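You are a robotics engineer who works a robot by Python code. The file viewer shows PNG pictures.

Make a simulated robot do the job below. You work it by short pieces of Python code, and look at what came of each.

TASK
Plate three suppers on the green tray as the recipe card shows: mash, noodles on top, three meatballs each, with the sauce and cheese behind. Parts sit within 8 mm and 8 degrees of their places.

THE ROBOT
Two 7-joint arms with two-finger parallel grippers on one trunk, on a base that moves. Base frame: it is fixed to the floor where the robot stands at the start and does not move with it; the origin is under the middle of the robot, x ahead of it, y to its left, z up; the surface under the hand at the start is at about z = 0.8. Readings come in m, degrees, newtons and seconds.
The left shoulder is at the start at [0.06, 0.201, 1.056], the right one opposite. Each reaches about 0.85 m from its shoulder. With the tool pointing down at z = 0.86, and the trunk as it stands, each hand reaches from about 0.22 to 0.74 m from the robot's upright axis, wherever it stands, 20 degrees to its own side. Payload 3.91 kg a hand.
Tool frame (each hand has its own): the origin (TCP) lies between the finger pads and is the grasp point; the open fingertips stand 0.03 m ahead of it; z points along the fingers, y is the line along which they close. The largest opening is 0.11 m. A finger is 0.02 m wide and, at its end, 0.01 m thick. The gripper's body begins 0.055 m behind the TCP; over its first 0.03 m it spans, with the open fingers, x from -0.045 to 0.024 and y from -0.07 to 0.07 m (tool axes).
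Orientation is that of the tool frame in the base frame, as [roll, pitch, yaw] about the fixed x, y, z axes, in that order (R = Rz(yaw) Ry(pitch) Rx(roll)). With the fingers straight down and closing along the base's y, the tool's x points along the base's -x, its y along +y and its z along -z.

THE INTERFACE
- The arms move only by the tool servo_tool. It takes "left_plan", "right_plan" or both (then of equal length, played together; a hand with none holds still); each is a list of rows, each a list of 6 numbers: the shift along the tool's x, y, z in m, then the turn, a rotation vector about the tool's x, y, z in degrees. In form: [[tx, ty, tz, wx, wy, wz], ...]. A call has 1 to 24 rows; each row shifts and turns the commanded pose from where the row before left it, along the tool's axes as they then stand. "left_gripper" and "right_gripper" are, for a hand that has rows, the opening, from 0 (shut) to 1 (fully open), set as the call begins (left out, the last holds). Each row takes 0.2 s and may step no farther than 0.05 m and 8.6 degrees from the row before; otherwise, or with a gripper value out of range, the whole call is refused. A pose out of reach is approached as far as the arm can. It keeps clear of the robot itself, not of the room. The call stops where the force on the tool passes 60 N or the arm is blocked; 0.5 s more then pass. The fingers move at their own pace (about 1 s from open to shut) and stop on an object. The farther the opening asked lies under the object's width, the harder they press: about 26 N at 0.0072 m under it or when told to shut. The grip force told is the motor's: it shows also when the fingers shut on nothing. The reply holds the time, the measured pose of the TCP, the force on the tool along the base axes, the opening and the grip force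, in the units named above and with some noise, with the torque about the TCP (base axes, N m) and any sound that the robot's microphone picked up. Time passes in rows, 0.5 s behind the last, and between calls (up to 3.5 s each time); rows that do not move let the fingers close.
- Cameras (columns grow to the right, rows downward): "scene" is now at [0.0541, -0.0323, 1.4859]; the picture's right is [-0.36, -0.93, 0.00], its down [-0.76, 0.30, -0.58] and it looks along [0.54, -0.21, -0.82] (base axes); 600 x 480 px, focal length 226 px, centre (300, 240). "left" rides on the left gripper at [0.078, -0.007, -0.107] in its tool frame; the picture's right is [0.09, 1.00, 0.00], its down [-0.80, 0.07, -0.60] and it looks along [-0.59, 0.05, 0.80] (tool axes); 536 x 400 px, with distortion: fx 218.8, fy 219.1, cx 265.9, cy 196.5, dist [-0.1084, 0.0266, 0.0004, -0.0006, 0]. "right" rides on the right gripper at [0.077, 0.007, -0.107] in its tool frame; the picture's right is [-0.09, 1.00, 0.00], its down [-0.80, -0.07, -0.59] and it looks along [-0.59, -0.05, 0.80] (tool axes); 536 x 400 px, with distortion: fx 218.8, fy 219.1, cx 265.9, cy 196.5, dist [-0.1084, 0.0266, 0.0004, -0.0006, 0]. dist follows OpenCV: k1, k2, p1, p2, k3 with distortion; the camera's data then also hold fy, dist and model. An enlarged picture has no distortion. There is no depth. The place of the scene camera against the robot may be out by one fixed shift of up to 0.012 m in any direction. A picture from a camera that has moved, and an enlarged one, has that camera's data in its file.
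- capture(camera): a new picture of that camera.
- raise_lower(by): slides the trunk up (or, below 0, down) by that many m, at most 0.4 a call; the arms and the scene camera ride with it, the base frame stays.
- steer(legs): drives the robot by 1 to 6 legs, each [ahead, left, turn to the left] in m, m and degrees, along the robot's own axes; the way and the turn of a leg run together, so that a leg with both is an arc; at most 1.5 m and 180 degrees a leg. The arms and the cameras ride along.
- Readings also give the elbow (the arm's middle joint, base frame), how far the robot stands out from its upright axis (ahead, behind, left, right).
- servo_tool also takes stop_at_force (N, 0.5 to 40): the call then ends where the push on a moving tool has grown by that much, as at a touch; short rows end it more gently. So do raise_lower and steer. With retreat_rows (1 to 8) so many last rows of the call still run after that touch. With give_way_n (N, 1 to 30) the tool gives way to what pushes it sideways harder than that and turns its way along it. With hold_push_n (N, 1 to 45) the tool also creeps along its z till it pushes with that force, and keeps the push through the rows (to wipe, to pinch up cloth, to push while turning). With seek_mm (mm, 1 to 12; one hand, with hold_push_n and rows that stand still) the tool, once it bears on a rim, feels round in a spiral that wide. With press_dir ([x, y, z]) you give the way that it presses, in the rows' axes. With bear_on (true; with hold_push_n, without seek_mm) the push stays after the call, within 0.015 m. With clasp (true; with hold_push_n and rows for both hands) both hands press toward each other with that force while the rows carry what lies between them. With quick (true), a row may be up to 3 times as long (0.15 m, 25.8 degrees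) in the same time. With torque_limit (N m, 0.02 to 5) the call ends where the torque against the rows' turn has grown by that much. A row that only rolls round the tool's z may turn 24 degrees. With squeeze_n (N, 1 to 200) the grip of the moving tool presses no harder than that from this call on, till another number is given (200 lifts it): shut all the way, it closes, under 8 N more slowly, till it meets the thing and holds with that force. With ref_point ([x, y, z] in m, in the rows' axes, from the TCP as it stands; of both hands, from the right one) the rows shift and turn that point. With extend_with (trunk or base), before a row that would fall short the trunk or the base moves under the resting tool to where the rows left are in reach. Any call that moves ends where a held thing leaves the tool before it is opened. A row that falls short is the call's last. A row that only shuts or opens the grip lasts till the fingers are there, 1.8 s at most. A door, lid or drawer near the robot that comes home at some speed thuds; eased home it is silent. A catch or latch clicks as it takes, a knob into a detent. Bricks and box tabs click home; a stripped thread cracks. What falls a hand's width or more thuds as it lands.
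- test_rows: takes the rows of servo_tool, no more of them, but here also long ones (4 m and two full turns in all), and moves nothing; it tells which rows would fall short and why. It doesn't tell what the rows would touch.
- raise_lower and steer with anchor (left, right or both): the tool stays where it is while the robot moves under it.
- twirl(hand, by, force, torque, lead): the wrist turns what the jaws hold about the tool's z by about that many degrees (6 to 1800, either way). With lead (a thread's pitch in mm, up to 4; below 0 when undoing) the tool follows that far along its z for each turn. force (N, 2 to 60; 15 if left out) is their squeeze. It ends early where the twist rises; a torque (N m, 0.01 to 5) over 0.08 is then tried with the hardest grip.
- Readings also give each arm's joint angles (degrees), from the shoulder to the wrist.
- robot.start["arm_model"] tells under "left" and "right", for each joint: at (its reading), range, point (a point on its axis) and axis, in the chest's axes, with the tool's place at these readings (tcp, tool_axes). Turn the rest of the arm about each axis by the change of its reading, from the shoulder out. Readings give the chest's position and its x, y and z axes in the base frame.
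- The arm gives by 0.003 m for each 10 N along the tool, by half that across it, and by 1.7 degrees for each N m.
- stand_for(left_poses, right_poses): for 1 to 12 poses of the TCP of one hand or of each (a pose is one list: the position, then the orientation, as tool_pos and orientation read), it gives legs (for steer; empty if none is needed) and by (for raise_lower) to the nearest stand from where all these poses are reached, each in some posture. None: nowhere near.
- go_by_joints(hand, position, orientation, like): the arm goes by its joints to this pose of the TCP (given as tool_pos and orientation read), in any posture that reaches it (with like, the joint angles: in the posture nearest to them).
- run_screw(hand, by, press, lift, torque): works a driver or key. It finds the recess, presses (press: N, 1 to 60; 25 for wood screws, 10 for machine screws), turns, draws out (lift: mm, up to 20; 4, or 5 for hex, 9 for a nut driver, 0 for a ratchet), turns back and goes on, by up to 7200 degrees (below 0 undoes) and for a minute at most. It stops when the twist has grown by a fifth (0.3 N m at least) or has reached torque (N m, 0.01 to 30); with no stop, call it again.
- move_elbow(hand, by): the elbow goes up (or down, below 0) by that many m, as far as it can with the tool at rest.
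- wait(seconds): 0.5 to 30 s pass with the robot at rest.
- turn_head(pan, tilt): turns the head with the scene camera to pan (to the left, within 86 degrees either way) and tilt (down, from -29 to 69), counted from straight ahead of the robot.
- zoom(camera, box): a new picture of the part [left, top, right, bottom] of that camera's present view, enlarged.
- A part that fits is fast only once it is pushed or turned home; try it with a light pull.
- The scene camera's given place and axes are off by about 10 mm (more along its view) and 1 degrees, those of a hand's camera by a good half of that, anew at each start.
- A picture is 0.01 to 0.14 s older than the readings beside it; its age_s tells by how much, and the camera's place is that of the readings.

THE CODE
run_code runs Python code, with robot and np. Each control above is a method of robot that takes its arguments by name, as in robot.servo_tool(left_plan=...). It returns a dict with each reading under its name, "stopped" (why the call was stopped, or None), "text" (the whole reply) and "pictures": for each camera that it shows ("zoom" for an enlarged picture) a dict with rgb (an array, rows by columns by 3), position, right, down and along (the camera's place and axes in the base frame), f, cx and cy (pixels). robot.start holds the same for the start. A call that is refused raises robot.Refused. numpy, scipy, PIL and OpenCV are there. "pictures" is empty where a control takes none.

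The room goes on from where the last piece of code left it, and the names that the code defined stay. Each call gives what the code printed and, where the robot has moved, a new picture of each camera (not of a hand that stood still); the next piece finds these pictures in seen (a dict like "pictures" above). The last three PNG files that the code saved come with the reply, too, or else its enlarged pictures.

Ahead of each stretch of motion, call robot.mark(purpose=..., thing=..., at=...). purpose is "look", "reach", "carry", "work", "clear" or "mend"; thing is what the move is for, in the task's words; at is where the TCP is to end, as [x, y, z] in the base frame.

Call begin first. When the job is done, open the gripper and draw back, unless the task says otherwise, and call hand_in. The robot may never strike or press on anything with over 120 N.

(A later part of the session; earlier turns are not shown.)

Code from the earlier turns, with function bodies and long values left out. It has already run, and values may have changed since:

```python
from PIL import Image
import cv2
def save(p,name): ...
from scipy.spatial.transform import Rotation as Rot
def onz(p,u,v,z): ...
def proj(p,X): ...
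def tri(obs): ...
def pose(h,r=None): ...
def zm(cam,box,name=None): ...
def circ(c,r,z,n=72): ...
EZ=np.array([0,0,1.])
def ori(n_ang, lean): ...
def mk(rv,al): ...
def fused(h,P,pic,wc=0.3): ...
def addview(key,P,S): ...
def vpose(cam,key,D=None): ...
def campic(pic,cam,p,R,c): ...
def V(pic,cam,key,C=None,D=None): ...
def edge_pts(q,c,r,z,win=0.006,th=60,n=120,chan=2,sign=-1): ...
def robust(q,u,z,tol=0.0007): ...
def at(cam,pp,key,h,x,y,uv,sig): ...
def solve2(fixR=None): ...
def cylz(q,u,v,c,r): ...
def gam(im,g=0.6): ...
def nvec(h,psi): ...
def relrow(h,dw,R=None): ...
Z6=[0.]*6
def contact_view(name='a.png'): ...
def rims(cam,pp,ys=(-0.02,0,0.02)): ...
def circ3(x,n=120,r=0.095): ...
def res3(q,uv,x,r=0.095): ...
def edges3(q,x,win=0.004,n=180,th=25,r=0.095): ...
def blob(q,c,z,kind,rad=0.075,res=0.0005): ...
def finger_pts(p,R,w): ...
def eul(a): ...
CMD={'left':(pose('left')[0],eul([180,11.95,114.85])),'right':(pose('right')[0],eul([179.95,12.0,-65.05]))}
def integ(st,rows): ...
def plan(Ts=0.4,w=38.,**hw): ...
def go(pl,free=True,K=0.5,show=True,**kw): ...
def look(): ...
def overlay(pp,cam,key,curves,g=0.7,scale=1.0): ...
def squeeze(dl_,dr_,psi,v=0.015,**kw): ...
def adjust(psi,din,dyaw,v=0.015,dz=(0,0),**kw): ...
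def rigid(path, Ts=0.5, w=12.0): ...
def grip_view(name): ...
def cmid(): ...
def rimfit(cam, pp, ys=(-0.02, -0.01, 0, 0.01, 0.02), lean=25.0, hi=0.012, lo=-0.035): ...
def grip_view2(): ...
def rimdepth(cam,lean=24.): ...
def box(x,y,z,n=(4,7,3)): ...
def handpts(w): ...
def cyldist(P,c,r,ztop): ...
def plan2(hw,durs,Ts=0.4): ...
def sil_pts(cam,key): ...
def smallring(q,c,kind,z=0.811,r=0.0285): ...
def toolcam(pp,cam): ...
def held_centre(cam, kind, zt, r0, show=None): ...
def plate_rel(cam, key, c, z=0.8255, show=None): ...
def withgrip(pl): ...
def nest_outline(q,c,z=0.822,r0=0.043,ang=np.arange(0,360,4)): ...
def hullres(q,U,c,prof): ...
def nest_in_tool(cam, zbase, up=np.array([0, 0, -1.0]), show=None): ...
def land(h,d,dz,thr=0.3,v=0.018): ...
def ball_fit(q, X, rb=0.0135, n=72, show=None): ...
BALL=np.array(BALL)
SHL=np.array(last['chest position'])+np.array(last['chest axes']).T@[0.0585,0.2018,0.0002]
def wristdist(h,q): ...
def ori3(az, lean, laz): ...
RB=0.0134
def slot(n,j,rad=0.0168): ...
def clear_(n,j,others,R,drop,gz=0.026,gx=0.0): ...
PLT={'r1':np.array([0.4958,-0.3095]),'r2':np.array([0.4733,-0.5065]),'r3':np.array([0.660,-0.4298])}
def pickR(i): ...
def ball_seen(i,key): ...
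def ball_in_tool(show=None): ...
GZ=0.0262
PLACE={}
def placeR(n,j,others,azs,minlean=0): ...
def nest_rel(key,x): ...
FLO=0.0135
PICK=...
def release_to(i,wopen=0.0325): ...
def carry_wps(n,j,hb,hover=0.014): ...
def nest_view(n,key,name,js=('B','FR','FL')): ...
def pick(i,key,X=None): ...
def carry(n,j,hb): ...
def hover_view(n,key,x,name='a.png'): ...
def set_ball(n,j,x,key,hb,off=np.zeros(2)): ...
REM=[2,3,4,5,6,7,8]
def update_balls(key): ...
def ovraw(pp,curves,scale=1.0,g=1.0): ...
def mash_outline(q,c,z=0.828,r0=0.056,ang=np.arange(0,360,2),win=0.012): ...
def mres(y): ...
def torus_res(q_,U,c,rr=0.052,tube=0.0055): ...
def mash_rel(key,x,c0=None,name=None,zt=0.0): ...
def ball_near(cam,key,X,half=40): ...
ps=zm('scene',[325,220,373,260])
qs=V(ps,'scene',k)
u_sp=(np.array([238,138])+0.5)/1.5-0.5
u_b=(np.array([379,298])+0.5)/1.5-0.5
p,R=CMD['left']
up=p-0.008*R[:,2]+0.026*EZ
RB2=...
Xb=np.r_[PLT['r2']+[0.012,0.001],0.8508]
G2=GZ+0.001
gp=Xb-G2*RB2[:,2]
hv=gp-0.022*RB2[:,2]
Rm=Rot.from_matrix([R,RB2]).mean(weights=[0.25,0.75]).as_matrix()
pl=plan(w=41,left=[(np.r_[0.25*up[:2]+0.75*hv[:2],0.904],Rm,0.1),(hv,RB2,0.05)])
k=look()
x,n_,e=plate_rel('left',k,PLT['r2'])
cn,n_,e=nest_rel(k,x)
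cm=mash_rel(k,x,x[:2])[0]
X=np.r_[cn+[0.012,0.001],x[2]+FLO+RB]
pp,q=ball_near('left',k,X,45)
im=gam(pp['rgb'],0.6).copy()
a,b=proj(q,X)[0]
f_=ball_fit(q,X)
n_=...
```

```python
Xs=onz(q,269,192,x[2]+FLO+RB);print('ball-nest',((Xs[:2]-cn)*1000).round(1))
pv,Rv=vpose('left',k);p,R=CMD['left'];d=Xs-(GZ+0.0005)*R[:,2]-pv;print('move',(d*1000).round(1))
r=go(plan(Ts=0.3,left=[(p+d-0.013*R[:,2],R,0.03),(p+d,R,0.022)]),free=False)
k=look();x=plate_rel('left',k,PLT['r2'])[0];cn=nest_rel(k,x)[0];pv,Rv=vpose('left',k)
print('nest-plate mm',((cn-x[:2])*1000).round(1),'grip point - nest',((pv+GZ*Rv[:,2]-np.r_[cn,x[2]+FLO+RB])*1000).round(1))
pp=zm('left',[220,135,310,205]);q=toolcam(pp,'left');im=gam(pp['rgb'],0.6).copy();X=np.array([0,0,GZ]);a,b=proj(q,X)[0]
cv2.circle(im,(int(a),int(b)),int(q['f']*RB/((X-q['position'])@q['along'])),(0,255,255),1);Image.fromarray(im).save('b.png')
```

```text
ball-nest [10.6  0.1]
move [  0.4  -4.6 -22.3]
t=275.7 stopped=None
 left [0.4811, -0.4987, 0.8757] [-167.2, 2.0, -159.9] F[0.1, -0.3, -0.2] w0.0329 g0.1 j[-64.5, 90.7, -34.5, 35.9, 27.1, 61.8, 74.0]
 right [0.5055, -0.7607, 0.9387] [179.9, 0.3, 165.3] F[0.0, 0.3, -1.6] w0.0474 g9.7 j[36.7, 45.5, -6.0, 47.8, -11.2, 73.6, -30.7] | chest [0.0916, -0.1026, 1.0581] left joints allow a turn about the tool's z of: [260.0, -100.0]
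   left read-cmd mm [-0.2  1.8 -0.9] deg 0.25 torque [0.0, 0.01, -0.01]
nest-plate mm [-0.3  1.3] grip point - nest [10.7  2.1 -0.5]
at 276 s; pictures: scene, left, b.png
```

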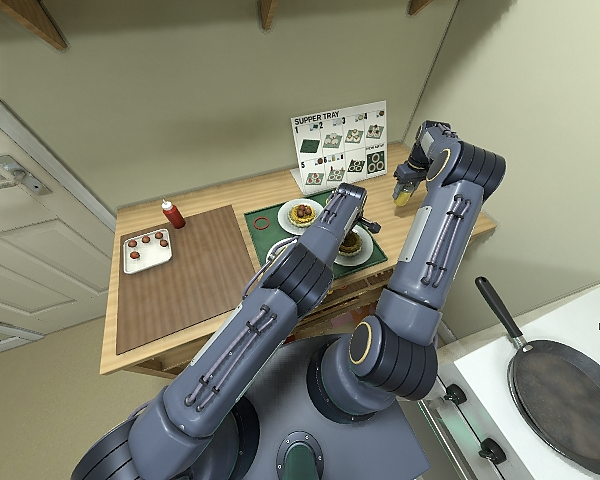

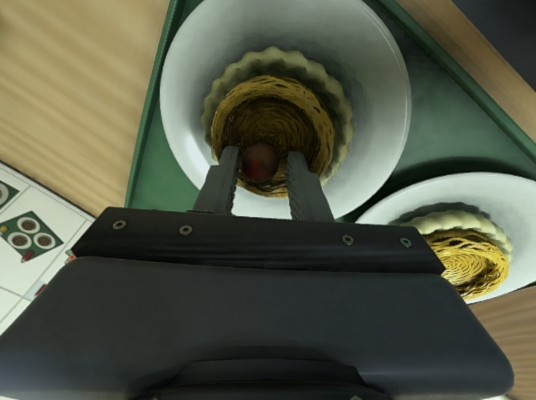

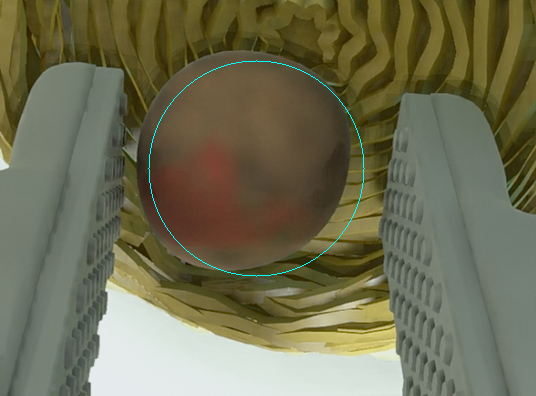

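```python
r=go({'left_plan':[Z6]},left_gripper=0,squeeze_n=7,free=False,show=False);print(r['left_width'],r['left_ft_force'])
assert 0.022<r['left_width']<0.03
p,R=CMD['left'];pm,_=pose('left');print('read-cmd',((pm-p)*1000).round(1))
r=go(plan(Ts=0.3,left=[(p+[0.002,-0.001,0.0018],R,0.012),(p+[0.0064,-0.0030,0.0014],R,0.012)]),free=False)
k=look();x=plate_rel('left',k,PLT['r2'])[0];cn=nest_rel(k,x)[0];pv,Rv=vpose('left',k)
print('nest-plate mm',((cn-x[:2])*1000).round(1),'grip point - nest',((pv+GZ*Rv[:,2]-np.r_[cn,x[2]+FLO+RB])*1000).round(1))
pp=zm('left',[220,135,310,205]);q=toolcam(pp,'left');im=gam(pp['rgb'],0.6).copy();X=np.array([0,0,GZ]);a,b=proj(q,X)[0]
cv2.circle(im,(int(a),int(b)),int(q['f']*RB/((X-q['position'])@q['along'])),(0,255,255),1);Image.fromarray(im).save('b.png')
```

```text
0.028 [-0.4, 0.5, 0.3]
read-cmd [-0.4  1.7 -0.5]
t=278.0 stopped=None
 left [0.4877, -0.5019, 0.8778] [-166.8, 1.6, -159.9] F[0.0, -0.7, 0.2] w0.028 g6.4 j[-63.2, 91.6, -34.4, 33.1, 27.0, 62.8, 74.2]
 right [0.5054, -0.7607, 0.9388] [179.9, 0.3, 165.3] F[-0.8, 0.7, -2.0] w0.0474 g9.9 j[36.7, 45.5, -6.0, 47.8, -11.2, 73.6, -30.7] | chest [0.0915, -0.1026, 1.0581] left joints allow a turn about the tool's z of: [260.0, -100.0]
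   left read-cmd mm [-0.   1.6 -0.2] deg 0.38 torque [-0.01, -0.01, 0.0]
nest-plate mm [0.  1.5] grip point - nest [16.7 -1.4  0.8]
at 278 s; pictures: scene, left, b.png
```

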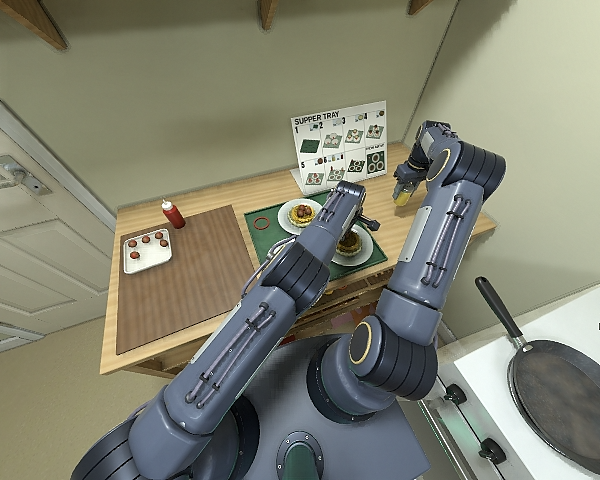

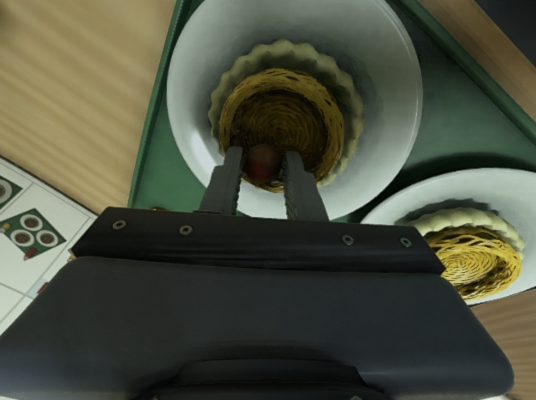

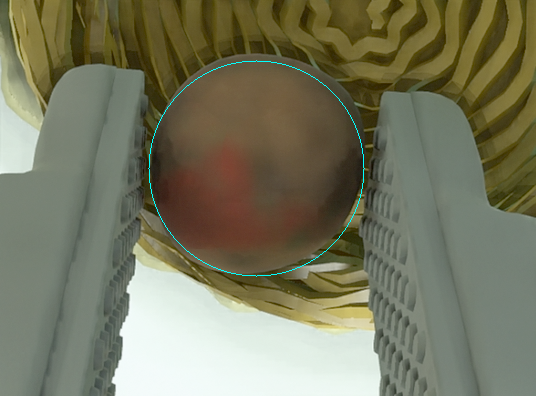

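```python
p,R=CMD['left'];up=p-0.034*R[:,2]
robot.mark(purpose="clear",thing="meatball",at=[*map(float,up)])
r=go(withgrip(plan(Ts=0.3,left=[(up,R,0.08)])),left_gripper=0.034/0.11,show=False)
k=look();x=plate_rel('left',k,PLT['r2'])[0];cn=nest_rel(k,x)[0]
X=np.r_[cn+slot('r2','B',0.0175)-PLT['r2'],x[2]+FLO+RB];pp,q=ball_near('left',k,X,45)
im=gam(pp['rgb'],0.6).copy();a,b=proj(q,X)[0];cv2.circle(im,(int(a),int(b)),int(q['f']*RB/((X-q['position'])@q['along'])),(0,255,255),1);Image.fromarray(im).save('b.png')
print('nest-plate mm',((cn-x[:2])*1000).round(1))
R3=ori(135,21.5);tip=np.r_[PLT['r3'],0.8432];gp3=tip-0.03*R3[:,2];hv=gp3-0.017*R3[:,2]
print('wrist',np.linalg.norm(gp3-0.205*R3[:,2]-SHL))
p,R=CMD['left'];Rm=Rot.from_matrix([R,R3]).mean(weights=[0.15,0.85]).as_matrix()
pl=plan(w=41,left=[(np.r_[0.12*p[:2]+0.88*hv[:2]+[-0.008,0.008],0.918],Rm,0.16),(hv,R3,0.06)]);print(len(pl['left_plan']),robot.test_rows(**pl)['text'][:200])
pl3=pl
```

```text
nest-plate mm [0.2 1.8]
wrist 0.6279036537920962
13 every row is in reach
at 280 s; pictures: scene, left, b.png
```

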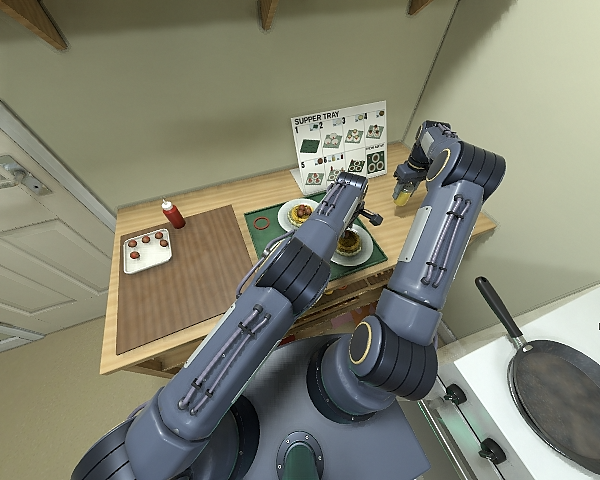

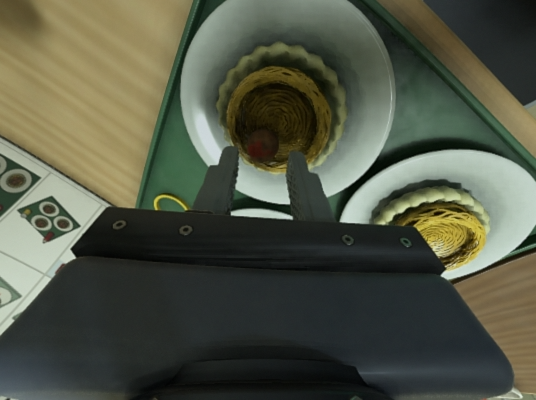

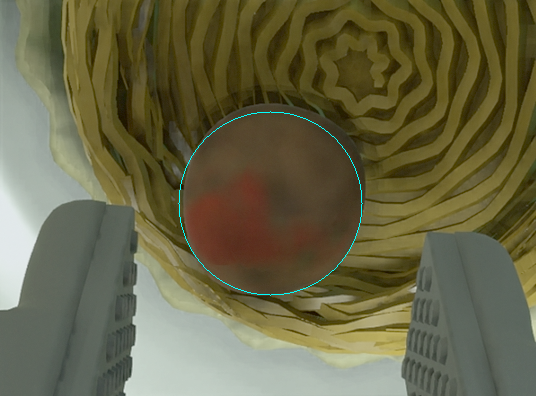

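```python
pp=zm('left',[335,135,535,290]);q=V(pp,'left',k);c1=PLT['r1']+(x[:2]-PLT['r2'])
im=overlay(pp,'left',k,[circ(c1,0.095,x[2],120),circ(c1,0.0422,x[2]+0.0235,90),circ(c1,0.057,x[2]+0.001,90),np.array([np.r_[c1,x[2]+FLO]])],0.8,1.7)
Image.fromarray(im).save('a.png')
```

```text
at 280 s; pictures: a.png
```

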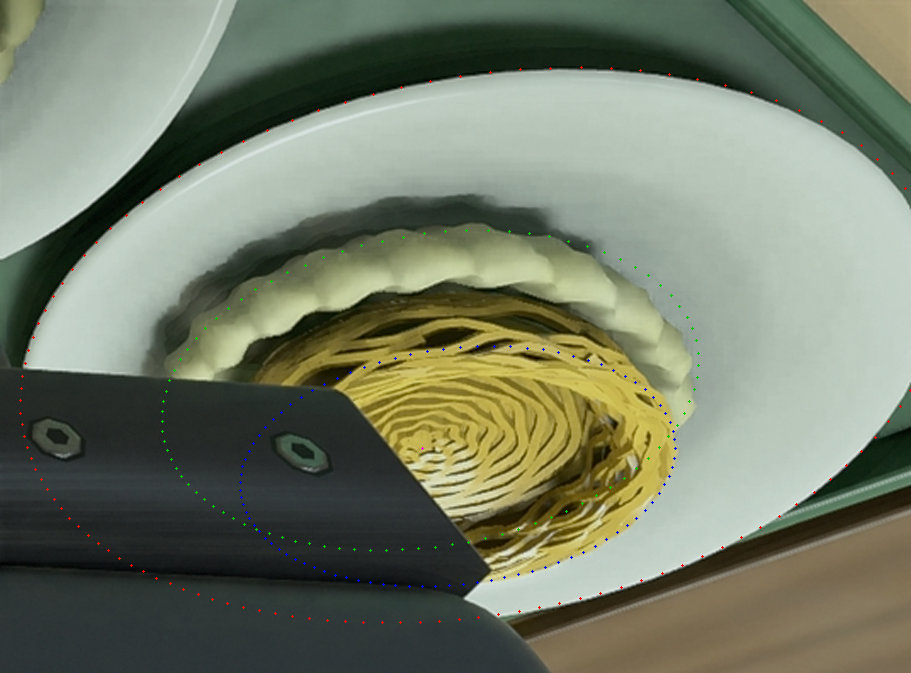

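```python
robot.mark(purpose="mend",thing="noodle nest on the back plate",at=[*map(float,gp3)])
r=go(pl3,left_gripper=0.106/0.11)
k=look();x,n_,e=plate_rel('left',k,PLT['r3']);print('plate',x.round(4),n_,e)
cn,n_,e=nest_rel(k,x);cm=mash_rel(k,x,x[:2],'a.png')[0];print('nest-plate mm',((cn-x[:2])*1000).round(1),n_,e,'mash',((cm-x[:2])*1000).round(1))
def balls_view(n,key,x,name,box=(185,70,355,215)):
    pp=zm('left',list(box));q=V(pp,'left',key);im=overlay(pp,'left',key,[circ(x,0.0422,x[2]+0.0235,90)],0.7,1)
    for j in ('B','FR','FL'):
        X=np.r_[x[:2]+slot(n,j,0.0175)-PLT[n],x[2]+FLO+RB];a,b=proj(q,X)[0];cv2.circle(im,(int(a),int(b)),int(q['f']*RB/((X-q['position'])@q['along'])),(0,255,255),1)
    Image.fromarray(cv2.resize(im,None,fx=1.5,fy=1.5)).save(name);return q
q=balls_view('r3',k,x,'b.png')
```

```text
t=283.0 stopped=None
 left [0.6502, -0.4176, 0.8872] [179.9, 21.6, 135.3] F[-0.5, 0.4, 0.2] w0.1057 g0.1 j[-46.7, 85.8, -25.7, 35.3, 11.5, 52.1, -0.9]
 right [0.5055, -0.7607, 0.9387] [179.9, 0.3, 165.3] F[0.0, 0.6, -1.7] w0.0474 g10.0 j[36.8, 45.4, -6.0, 47.9, -11.2, 73.6, -30.7] | chest [0.092, -0.1024, 1.0581] left joints allow a turn about the tool's z of: [180.0, -180.0]
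   left read-cmd mm [2.4 0.  0.3] deg 0.36 torque [0.01, 0.03, -0.01]
plate [ 0.6611 -0.4313  0.8256] 125 0.00022892087673889727
nest-plate mm [-3.6 -1.8] 49 0.0003536798740136973 mash [1.3 0.1]
at 283 s; pictures: scene, left, a.png, b.png
```

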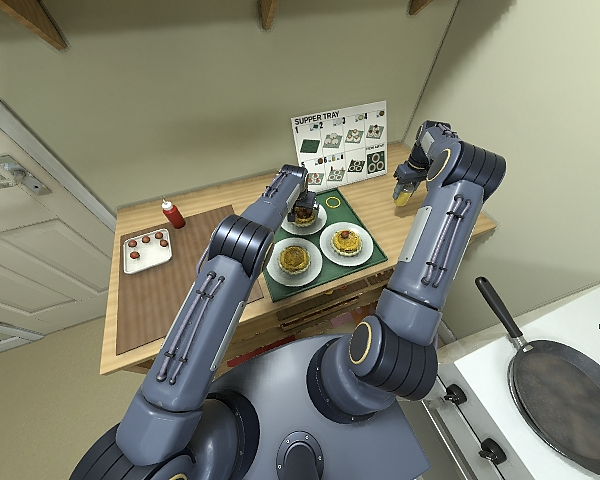

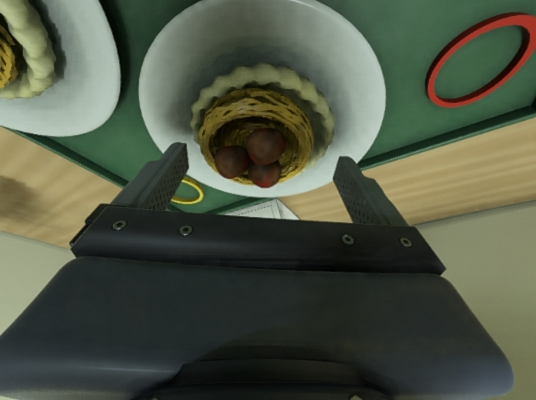

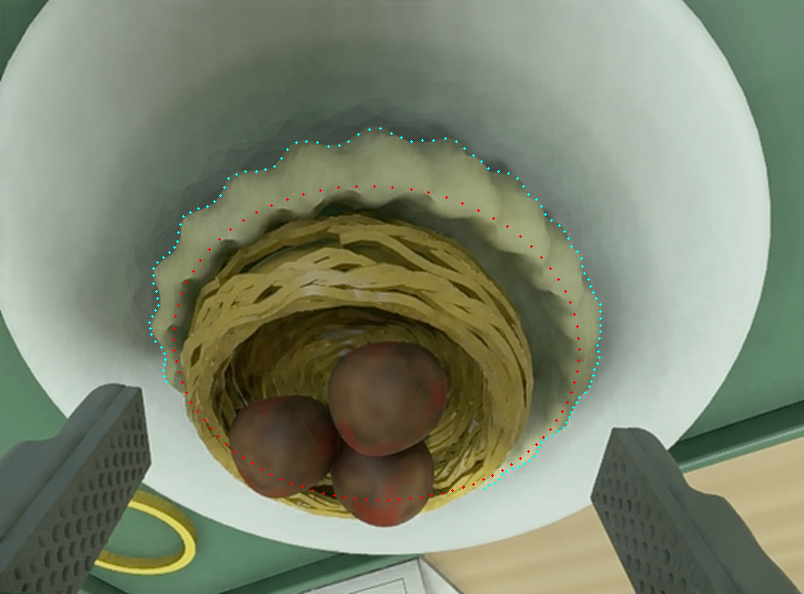

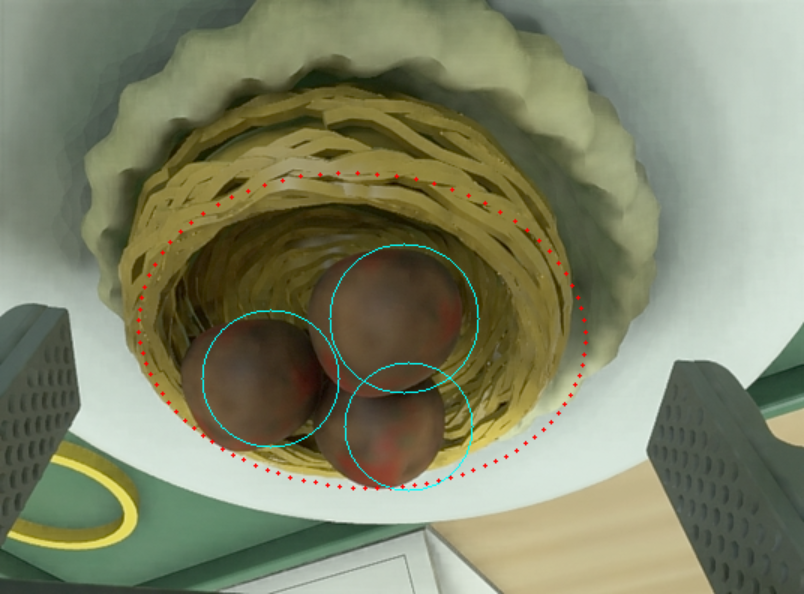

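```python
pv,Rv=vpose('left',k);p,R=CMD['left']
d=np.r_[x[:2]+[0.0002,0.0008],x[2]+0.0185]-(pv+0.03*Rv[:,2]);print('move',(d*1000).round(1))
r=go(plan(Ts=0.3,left=[(p+d-0.01*R[:,2],R,0.025),(p+d,R,0.02)]),free=False)
k=look();x=plate_rel('left',k,PLT['r3'])[0];cn,n_,e=nest_rel(k,x);pv,Rv=vpose('left',k)
t=pv+0.03*Rv[:,2]-x;print('tip-plate mm',(t*1000).round(1),'along jaws',round(t@Rv[:,1]*1000,1),'nest-plate',((cn-x[:2])*1000).round(1))
if 0.0155<t[2]<0.0205 and abs(t@Rv[:,1]-0.0005)<0.0016 and np.linalg.norm(r['left_ft_force'])<1.6:
    r=go({'left_plan':[Z6]},left_gripper=0,squeeze_n=5,free=False)
    k=look();x=plate_rel('left',k,PLT['r3'])[0];cn,n_,e=nest_rel(k,x);cm=mash_rel(k,x,x[:2])[0]
    print('nest-plate',((cn-x[:2])*1000).round(1),'mash-plate',((cm-x[:2])*1000).round(1))
q=balls_view('r3',k,x,'b.png')
```

```text
move [  3.2  -5.1 -15.6]
t=284.5 stopped=None
 left [0.651, -0.4223, 0.8704] [179.9, 21.5, 134.9] F[-0.3, -0.6, -0.5] w0.1057 g0.0 j[-45.7, 88.5, -25.5, 32.1, 11.4, 52.3, -1.0]
 right [0.5055, -0.7607, 0.9387] [179.9, 0.3, 165.3] F[0.3, -0.3, -0.2] w0.0474 g9.9 j[36.8, 45.4, -6.0, 47.9, -11.2, 73.6, -30.7] | chest [0.092, -0.1024, 1.0581] left joints allow a turn about the tool's z of: [180.0, -180.0]
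   left read-cmd mm [-1.3  0.5 -1.1] deg 0.18 torque [0.02, 0.04, 0.01]
tip-plate mm [-0.6  1.3 18.4] along jaws 0.5 nest-plate [-3.5 -1.8]
t=287.4 stopped=None
 left [0.6509, -0.4222, 0.8709] [180.0, 21.5, 134.9] F[1.7, 0.5, 2.3] w0.0832 g5.7 j[-45.7, 88.4, -25.4, 32.4, 11.4, 52.1, -1.1]
 right [0.5055, -0.7607, 0.9387] [179.9, 0.3, 165.3] F[0.7, 0.3, -1.8] w0.0474 g9.6 j[36.8, 45.5, -6.0, 47.9, -11.2, 73.6, -30.7] | chest [0.092, -0.1023, 1.0582] left joints allow a turn about the tool's z of: [180.0, -180.0]
   left read-cmd mm [-1.4  0.6 -0.6] deg 0.21 torque [0.13, -0.11, 0.0]
nest-plate [-1.1  1.3] mash-plate [1.3 0.2]
at 287 s; pictures: scene, left, b.png
```

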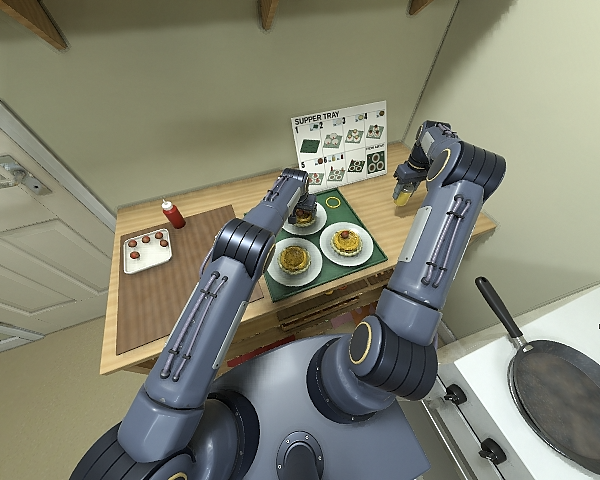

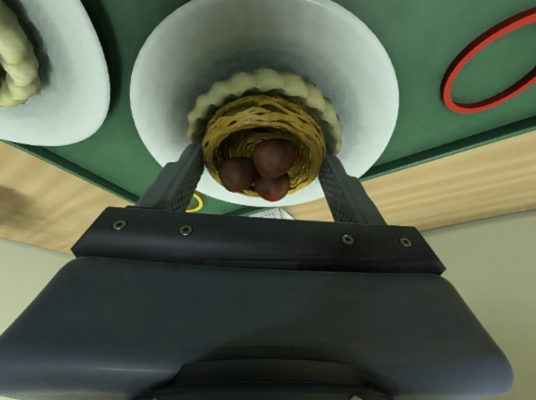

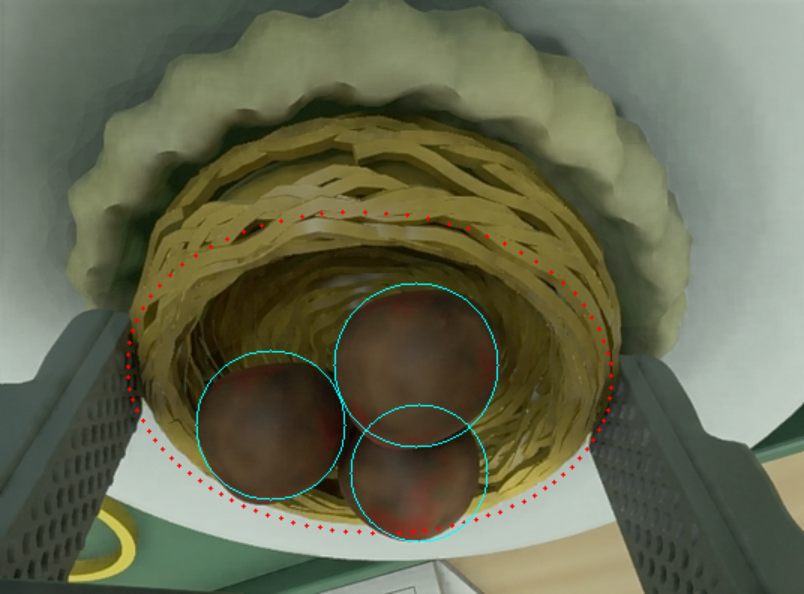

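```python
p,R=CMD['left'];up=p-0.014*R[:,2]+0.02*EZ
robot.mark(purpose="clear",thing="noodle nest",at=[*map(float,up)])
r=go(withgrip(plan(Ts=0.3,left=[(up,R,0.09)])),left_gripper=0.095/0.11,show=False)
k=look();x=plate_rel('left',k,PLT['r3'])[0];cn,n_,e=nest_rel(k,x);cm=mash_rel(k,x,x[:2])[0]
print('r3 nest-plate',((cn-x[:2])*1000).round(1),'mash-plate',((cm-x[:2])*1000).round(1));q=balls_view('r3',k,x,'b.png')
save(update_balls(k),'c.png')
i=5;p,R=CMD['left'];Rp=PICK[i];gp=BALL[i]-GZ*Rp[:,2];top=gp-0.06*Rp[:,2]
wl=[(np.r_[p[:2]+0.1*(top-p)[:2]+[-0.01,0],0.93],R,0.2),(np.r_[top[:2]+[-0.03,-0.03],0.925],Rp,0.24),(gp-0.024*Rp[:,2],Rp,0.12)]
pl=plan(w=41,left=wl);print('rows',len(pl['left_plan']))
# clearance to the sauce bottle
```

```text
r3 nest-plate [-1.4  1.3] mash-plate [ 1.2 -0. ]
seen [3, 5, 6, 7, 8] view offset [ 0.3 -0.9  0. ]
rows 17
at 289 s; pictures: scene, left, b.png, c.png
```

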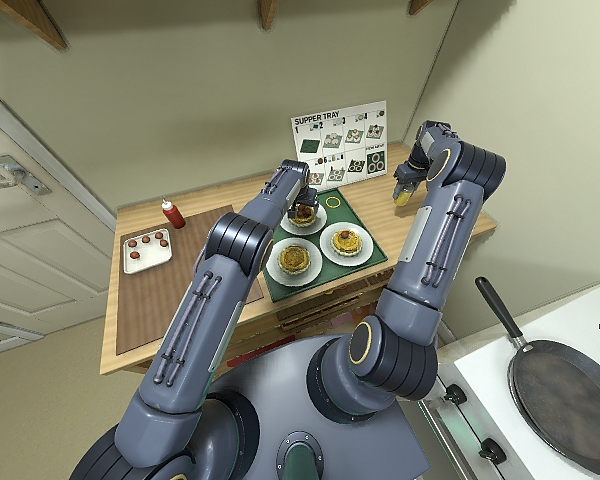

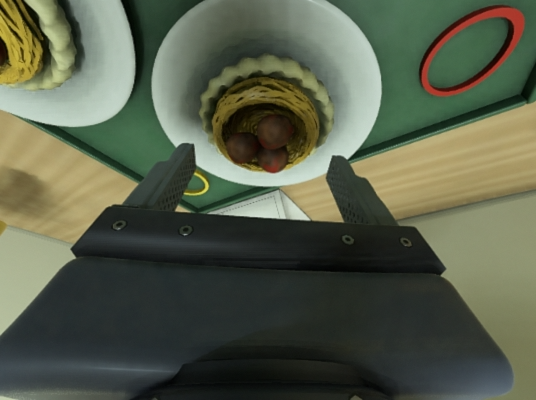

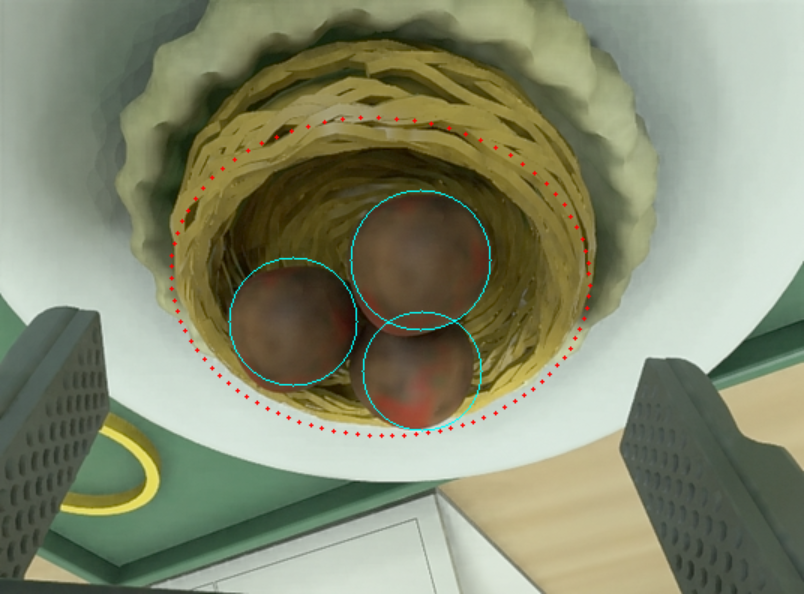

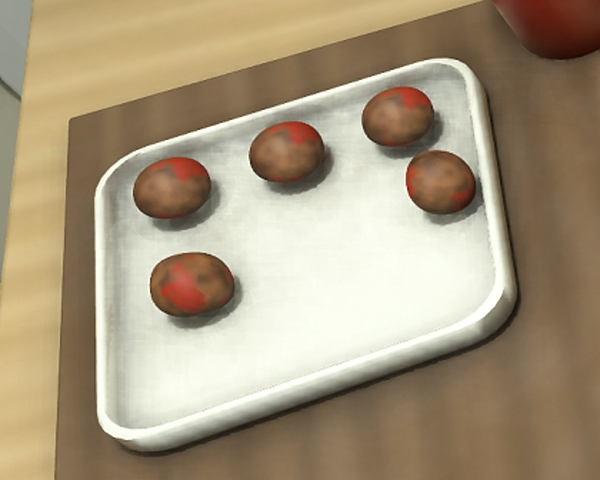

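```python
robot.mark(purpose="reach",thing="meatball",at=[*map(float,gp)])
r=go(pl,left_gripper=0.034/0.11,squeeze_n=10,show=False);k=look()
hb=pick(5,k); REM.remove(5)
k,x=carry('r2','FR',hb)
cn,n_,e=nest_rel(k,x);cm=mash_rel(k,x,x[:2])[0];print('nest-plate mm',((cn-x[:2])*1000).round(1),n_,e,'mash',((cm-x[:2])*1000).round(1))
hover_view('r2',k,x)
```

```text
at grip [0.7727, 0.1568, 0.8489] [-1.2, 0.1, -0.5] [0.01, 0.02, 0.02] (array([0.00138683, 0.00196324, 0.0262    ]), array([0.00208558, 0.00188879, 0.02484943]), 72)
held 0.0254 8.0 [0.0003 0.0003 0.0262] [0.0016 0.0002 0.0237] 72
rows 22
t=301.3 stopped=None
 left [0.4617, -0.5177, 0.8953] [-168.7, 3.9, -175.0] F[-0.6, 0.3, -0.8] w0.0254 g8.3 j[-64.5, 92.0, -33.4, 28.2, 25.5, 68.1, 63.0]
 right [0.5054, -0.7607, 0.9388] [179.9, 0.3, 165.3] F[0.0, -0.3, -1.5] w0.0474 g10.0 j[36.7, 45.4, -6.0, 47.8, -11.2, 73.7, -30.7] | chest [0.0928, -0.1023, 1.0588] left joints allow a turn about the tool's z of: [240.0, -110.0]
   left read-cmd mm [ 0.5 -2.8  0.8] deg 0.45 torque [0.03, -0.02, -0.01]
plate [ 0.4732 -0.5078  0.8237] 121 7e-05
nest-plate mm [0.2 1.6] 44 0.00015626506477783159 mash [0.4 0.5]
at 301 s; pictures: scene, left, a.png
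```

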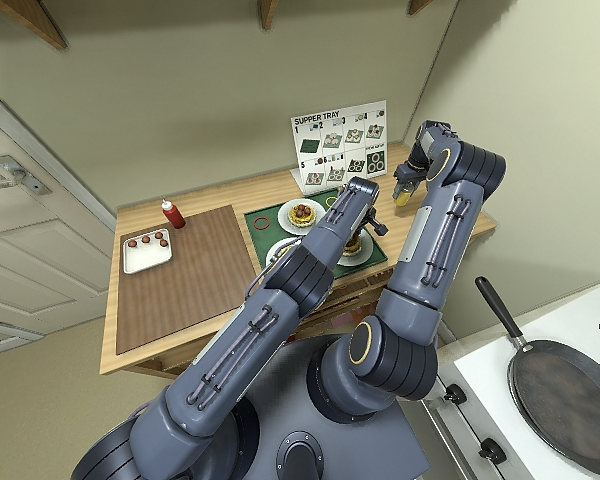

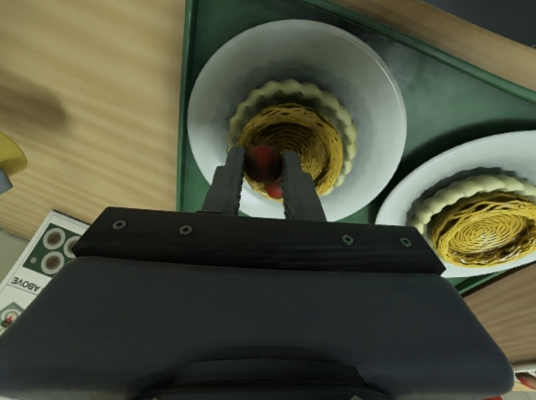

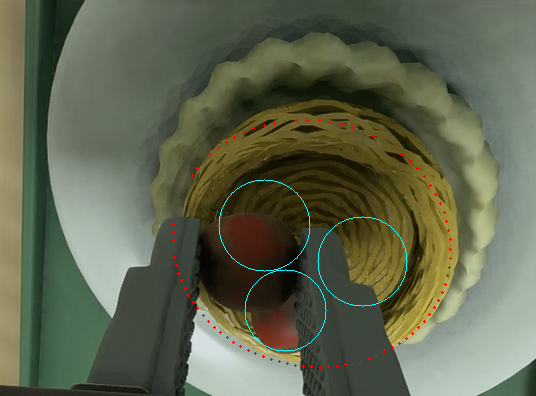

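```python
r,k2,x2=set_ball('r2','FR',x,k,hb,off=cn-x[:2])
cn2,n_,e=nest_rel(k2,x2);print('nest-plate mm',((cn2-x2[:2])*1000).round(1),n_,e)
pp=update_balls(k2);hover_view('r2',k2,x2)
print({i:BALL[i].round(4) for i in REM})
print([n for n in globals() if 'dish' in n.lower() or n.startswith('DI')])
```

```text
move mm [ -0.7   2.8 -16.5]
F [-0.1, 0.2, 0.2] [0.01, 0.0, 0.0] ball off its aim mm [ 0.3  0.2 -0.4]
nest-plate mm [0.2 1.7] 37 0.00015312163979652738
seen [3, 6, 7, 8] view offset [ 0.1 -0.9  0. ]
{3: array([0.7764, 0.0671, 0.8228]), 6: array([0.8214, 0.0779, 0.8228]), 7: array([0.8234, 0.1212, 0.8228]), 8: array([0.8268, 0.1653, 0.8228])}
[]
at 303 s; pictures: scene, left, a.png
```

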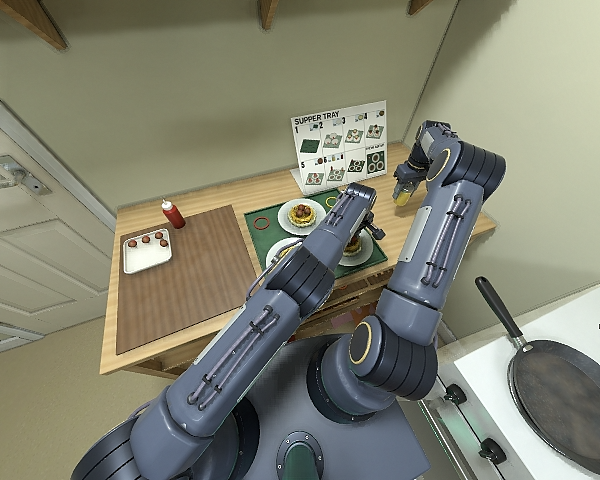

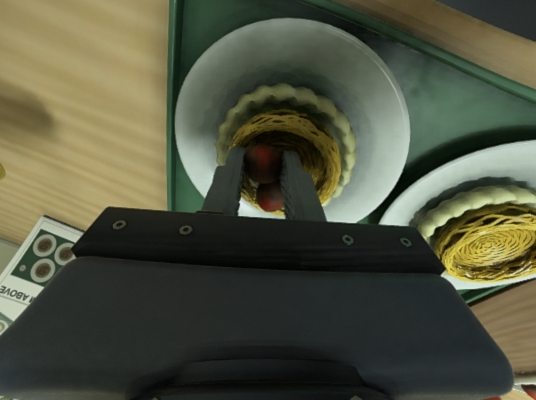

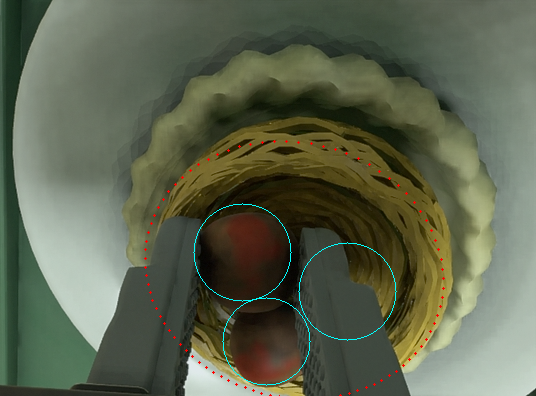

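```python
pp=zm('scene',[145,222,180,268]);q=V(pp,'scene',k2);Image.fromarray(cv2.resize(pp['rgb'],None,fx=1.5,fy=1.5)).save('a.png');print(pp['rgb'].shape)
BOT=(0.8577,0.004)
def botclr(p,R,w=0.034):
    P=p+handpts(w)@R.T
    return min(cyldist(P,BOT,0.024,0.897),cyldist(P,BOT,0.02,0.917),cyldist(P,BOT,0.007,0.94))
for lean,laz in ((0,90),(10,90),(15,90),(15,110),(15,130),(20,110),(20,130),(12,120)):
    R=ori3(86.5,lean,laz);gp=BALL[3]-GZ*R[:,2]
    tips=np.array([gp+R@[sx*0.01,sy,0.03] for sx in(-1,1) for sy in(-0.027,-0.017,0.017,0.027)])
    print(lean,laz,'bottle',round(min(botclr(gp-s*R[:,2],R) for s in(0,0.02,0.04,0.06)),4),'lowest tip',tips[:,2].min().round(4),'wrist',np.linalg.norm(gp-0.205*R[:,2]-SHL).round(3))
for i in (6,7,8):
    R=PICK[i];gp=BALL[i]-GZ*R[:,2];tips=np.array([gp+R@[sx*0.01,sy,0.03] for sx in(-1,1) for sy in(-0.027,-0.017,0.017,0.027)])
    print(i,'bottle',round(min(botclr(gp-s*R[:,2],R) for s in(0,0.02,0.04,0.06)),4),tips.round(4).tolist())
```

```text
(480, 600, 3)
0 90 bottle 0.003 lowest tip 0.819 wrist 0.602
10 90 bottle 0.0142 lowest tip 0.817 wrist 0.601
15 90 bottle 0.0211 lowest tip 0.8161 wrist 0.602
15 110 bottle 0.0246 lowest tip 0.814 wrist 0.582
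15 130 bottle 0.0268 lowest tip 0.8124 wrist 0.563
20 110 bottle 0.0332 lowest tip 0.8124 wrist 0.576
20 130 bottle 0.0363 lowest tip 0.8104 wrist 0.552
12 120 bottle 0.0208 lowest tip 0.8143 wrist 0.578
6 bottle 0.0162 [[0.8289, 0.0503, 0.8278], [0.83, 0.06, 0.8256], [0.8339, 0.0929, 0.8181], [0.8351, 0.1026, 0.8159], [0.8096, 0.0514, 0.8225], [0.8107, 0.0611, 0.8203], [0.8146, 0.094, 0.8129], [0.8158, 0.1037, 0.8107]]
7 bottle 0.0266 [[0.8316, 0.0935, 0.8201], [0.8324, 0.1034, 0.8204], [0.8353, 0.1373, 0.8212], [0.8362, 0.1473, 0.8214], [0.812, 0.0952, 0.8167], [0.8128, 0.1052, 0.8169], [0.8157, 0.1391, 0.8177], [0.8166, 0.149, 0.818]]
8 bottle 0.049 [[0.836, 0.1389, 0.8148], [0.8365, 0.1486, 0.8173], [0.8384, 0.1814, 0.8258], [0.8389, 0.1911, 0.8283], [0.8167, 0.1412, 0.8101], [0.8172, 0.1509, 0.8126], [0.8191, 0.1837, 0.8211], [0.8196, 0.1934, 0.8237]]
at 303 s; pictures: a.png
```

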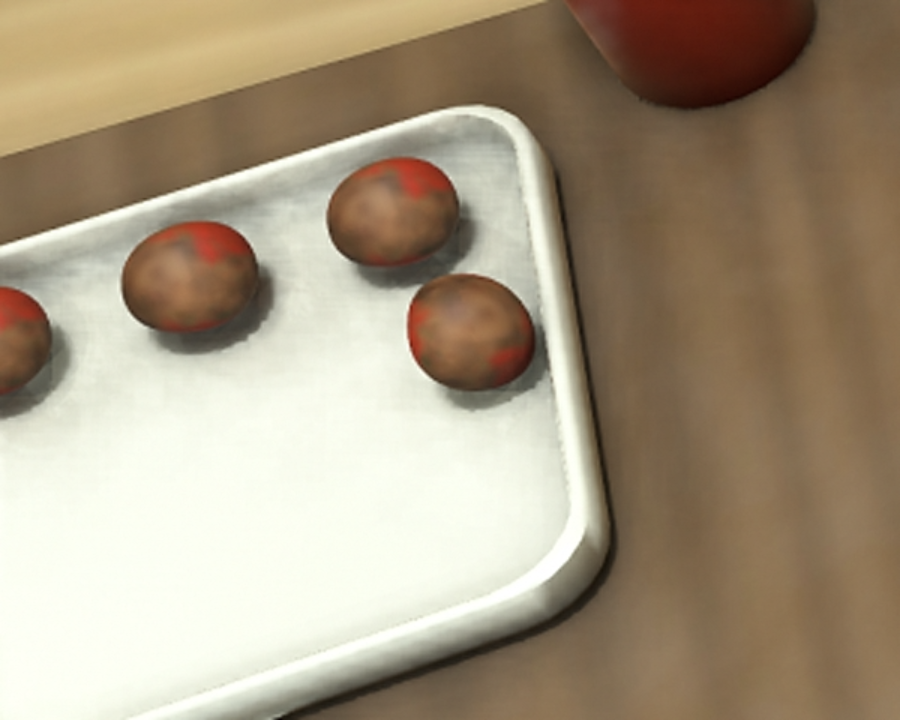

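```python
def Pz(u,v,z): return onz(q,(u+0.5)/1.5-0.5,(v+0.5)/1.5-0.5,z)
WR=np.array([Pz(*uv,0.822) for uv in((517,160),(535,270),(567,490))]);WF=np.array([Pz(*uv,0.822) for uv in((10,256),(230,189),(420,126))])
print(WR.round(4),WF.round(4))
for i,uv in ((3,(471,332)),(6,(393,212)),(7,(190,277))): print(i,Pz(*uv,0.8228).round(4))
dv=WR[0]-WR[-1];print('right wall az',np.degrees(np.arctan2(dv[1],dv[0])));dv=WF[0]-WF[-1];print('far wall az',np.degrees(np.arctan2(dv[1],dv[0])))
```

```text
[[0.8246 0.0489 0.822 ]
 [0.7894 0.0508 0.822 ]
 [0.7239 0.055  0.822 ]] [[0.8505 0.1567 0.822 ]
 [0.8473 0.1095 0.822 ]
 [0.846  0.0674 0.822 ]]
3 [0.7774 0.0664 0.8228]
6 [0.8215 0.0767 0.8228]
7 [0.8238 0.1206 0.8228]
right wall az -3.494908731473232
far wall az 87.12880216999939
at 303 s; pictures: none, as the robot has not moved
```

```python
PICK[3]=ori3(88,14,102)
def pathclr(h,rows,f):
    st=CMD[h];return min(f(*integ(st,rows[:i+1])) for i in range(len(rows)))
def release_to(i,wopen=0.034,side=(-0.015,-0.02)):
    p,R=CMD['left'];Rp=PICK[i];gp=BALL[i]-GZ*Rp[:,2];up=p-0.032*R[:,2];top=gp-0.06*Rp[:,2]
    wl=[(up,R,0.08),(np.r_[up[:2]+0.12*(top-up)[:2],0.93],R,0.22),(np.r_[top[:2]+side,0.925],Rp,0.24),(gp-0.024*Rp[:,2],Rp,0.12)]
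    pl=withgrip(plan(w=41,left=wl));c=pathclr('left',pl['left_plan'],botclr);print('rows',len(pl['left_plan']),'bottle clearance',round(c,4));assert c>0.012
    robot.mark(purpose="reach",thing="meatball",at=[*map(float,gp)])
    return go(pl,left_gripper=wopen/0.11)
r=release_to(3,0.0325,side=(-0.02,-0.015));k=look();nest_view('r2',k,'a.png')
print(ball_seen(3,k));save(zm('left',[200,100,340,205]),'b.png')
```

```text
rows 22 bottle clearance 0.0358
t=308.1 stopped=None
 left [0.774, 0.0814, 0.8722] [176.5, 13.7, 87.8] F[1.0, -0.2, 0.6] w0.0324 g0.0 j[5.5, 61.4, -9.7, 50.3, 3.1, 62.8, -96.9]
 right [0.5055, -0.7604, 0.9388] [179.9, 0.3, 165.3] F[-0.5, 0.3, -1.2] w0.0474 g9.7 j[37.0, 45.6, -5.9, 47.7, -11.1, 73.6, -30.9] | chest [0.0936, -0.0997, 1.0584] left joints allow a turn about the tool's z of: [90.0, -290.0]
   left read-cmd mm [0.1 2.4 0.7] deg 0.26 torque [-0.02, 0.01, 0.02]
(array([0.77855307, 0.06548222, 0.8228    ]), array([0.77815057, 0.06895051, 0.82711852]), 66)
at 308 s; pictures: scene, left, a.png, b.png
```

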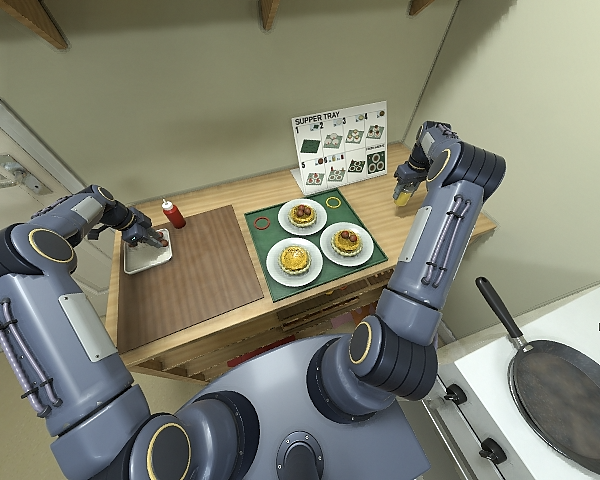

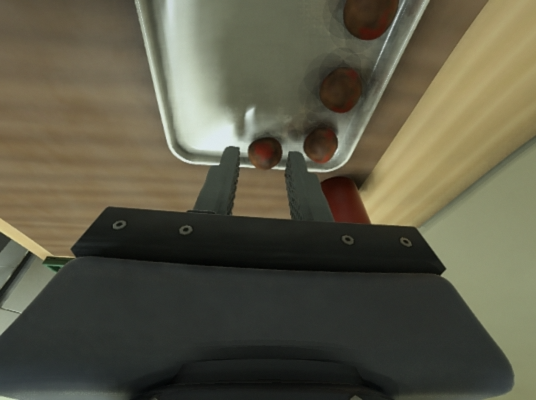

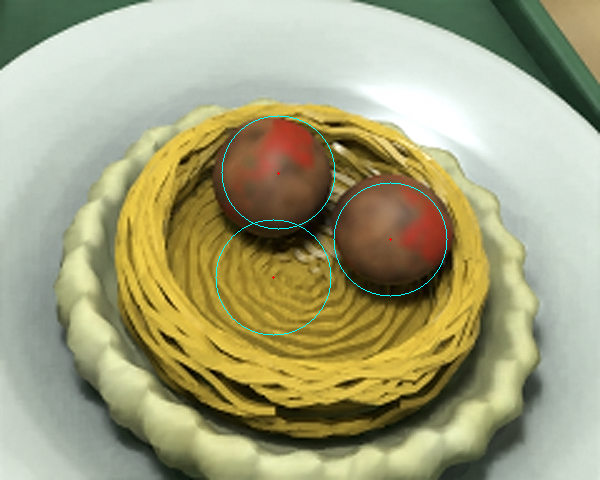

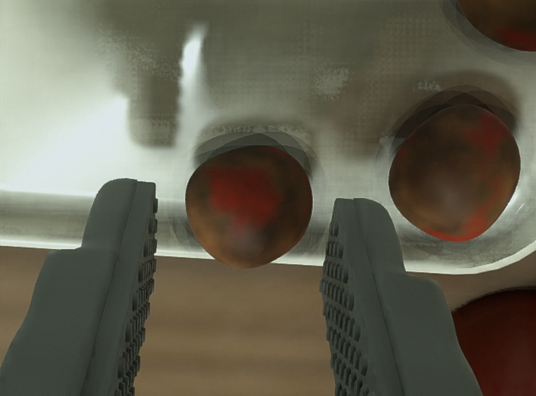

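```python
hb=pick(3,k,X=np.array([0.7785,0.0668,0.8228])); REM.remove(3)
wl=carry_wps('r2','FL',hb);pl=plan(w=41,left=wl);c=pathclr('left',pl['left_plan'],botclr);print('bottle',c);assert c>0.012
k,x=carry('r2','FL',hb)
cn,n_,e=nest_rel(k,x);cm=mash_rel(k,x,x[:2])[0];print('nest-plate mm',((cn-x[:2])*1000).round(1),n_,e,'mash',((cm-x[:2])*1000).round(1))
hover_view('r2',k,x)
```

```text
at grip [0.777, 0.0721, 0.8467] [0.2, -0.3, 0.2] [0.02, 0.0, 0.02] (array([-0.00058816,  0.0002733 ,  0.0262    ]), array([0.00130307, 0.0001219 , 0.02264522]), 66)
held 0.0262 9.3 [-0.0003  0.0005  0.0262] [0.0013 0.0003 0.0232] 65
bottle 0.022008031481652847
rows 20
t=315.9 stopped=None
 left [0.4627, -0.4887, 0.8978] [179.8, 5.9, 111.9] F[-1.3, -0.7, -0.6] w0.0262 g9.2 j[-60.5, 88.5, -18.3, 31.2, 8.3, 71.8, -7.0]
 right [0.5054, -0.7607, 0.9387] [179.9, 0.3, 165.3] F[1.0, 0.0, -1.4] w0.0474 g9.8 j[36.7, 45.5, -6.0, 47.9, -11.2, 73.6, -30.7] | chest [0.0912, -0.1023, 1.0593] left joints allow a turn about the tool's z of: [170.0, -180.0]
   left read-cmd mm [-2.7 -0.4 -0.6] deg 0.3 torque [-0.02, 0.01, 0.02]
plate [ 0.4718 -0.5085  0.8241] 134 8e-05
nest-plate mm [-0.   0.6] 39 0.0001968102628689336 mash [-0.6 -1.2]
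at 316 s; pictures: scene, left, a.png
```

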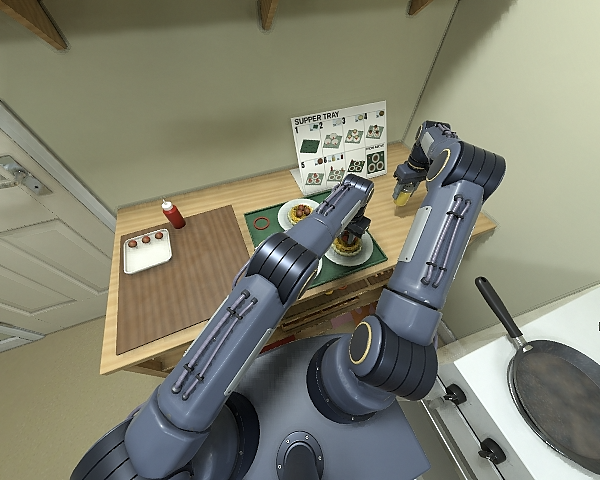

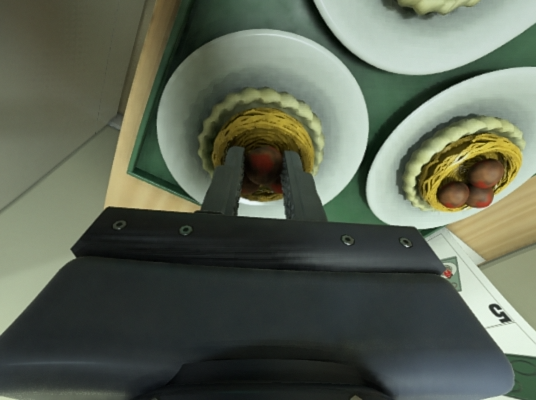

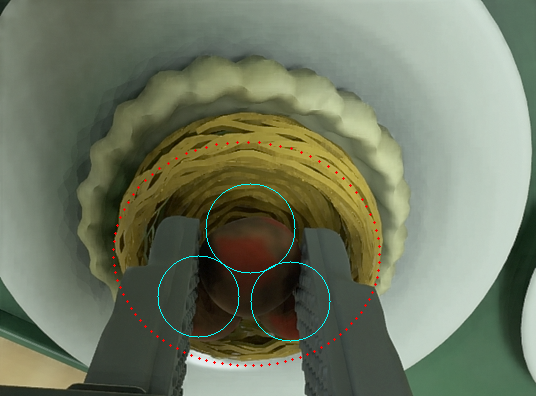

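```python
def set_ball(n,j,x,key,hb,off=np.zeros(2),dz=0.,v=0.02):
    pv,Rv=vpose('left',key);c=np.r_[x[:2]+off+slot(n,j)-PLT[n],x[2]+FLO+RB+PLACE[n,j][1]+dz];d=c-(pv+Rv@hb)
    print('move mm',(d*1000).round(1));assert np.linalg.norm(d[:2])<0.008 and -0.021<d[2]<-0.007
    p,R=CMD['left'];r=go(plan(Ts=0.3,left=[(p+d*[1,1,0.25],R,v),(p+d,R,v)]),free=False,show=False)
    key=look();x2=plate_rel('left',key,PLT[n])[0];pv,Rv=vpose('left',key)
    print('F',r['left_ft_force'],r['left_torque'],'ball off its aim mm',(((pv+Rv@hb)-x2-(c-x))*1000).round(1));return r,key,x2
r,k2,x2=set_ball('r2','FL',x,k,hb,off=np.array([0,0.001]),dz=0.0005,v=0.016)
cn2,n_,e=nest_rel(k2,x2);print('nest-plate mm',((cn2-x2[:2])*1000).round(1),n_,e)
pp=update_balls(k2);hover_view('r2',k2,x2);save(zm('scene',[325,220,373,260]),'b.png')
```

```text
move mm [  1.2  -0.7 -13.8]
F [-0.3, 0.0, -0.3] [0.0, -0.03, -0.05] ball off its aim mm [1.4 1.8 2. ]
nest-plate mm [-0.1  0.5] 33 0.0001908894992363533
seen [6, 7, 8] view offset [ 0.  -0.7  0. ]
at 317 s; pictures: scene, left, a.png, b.png
```

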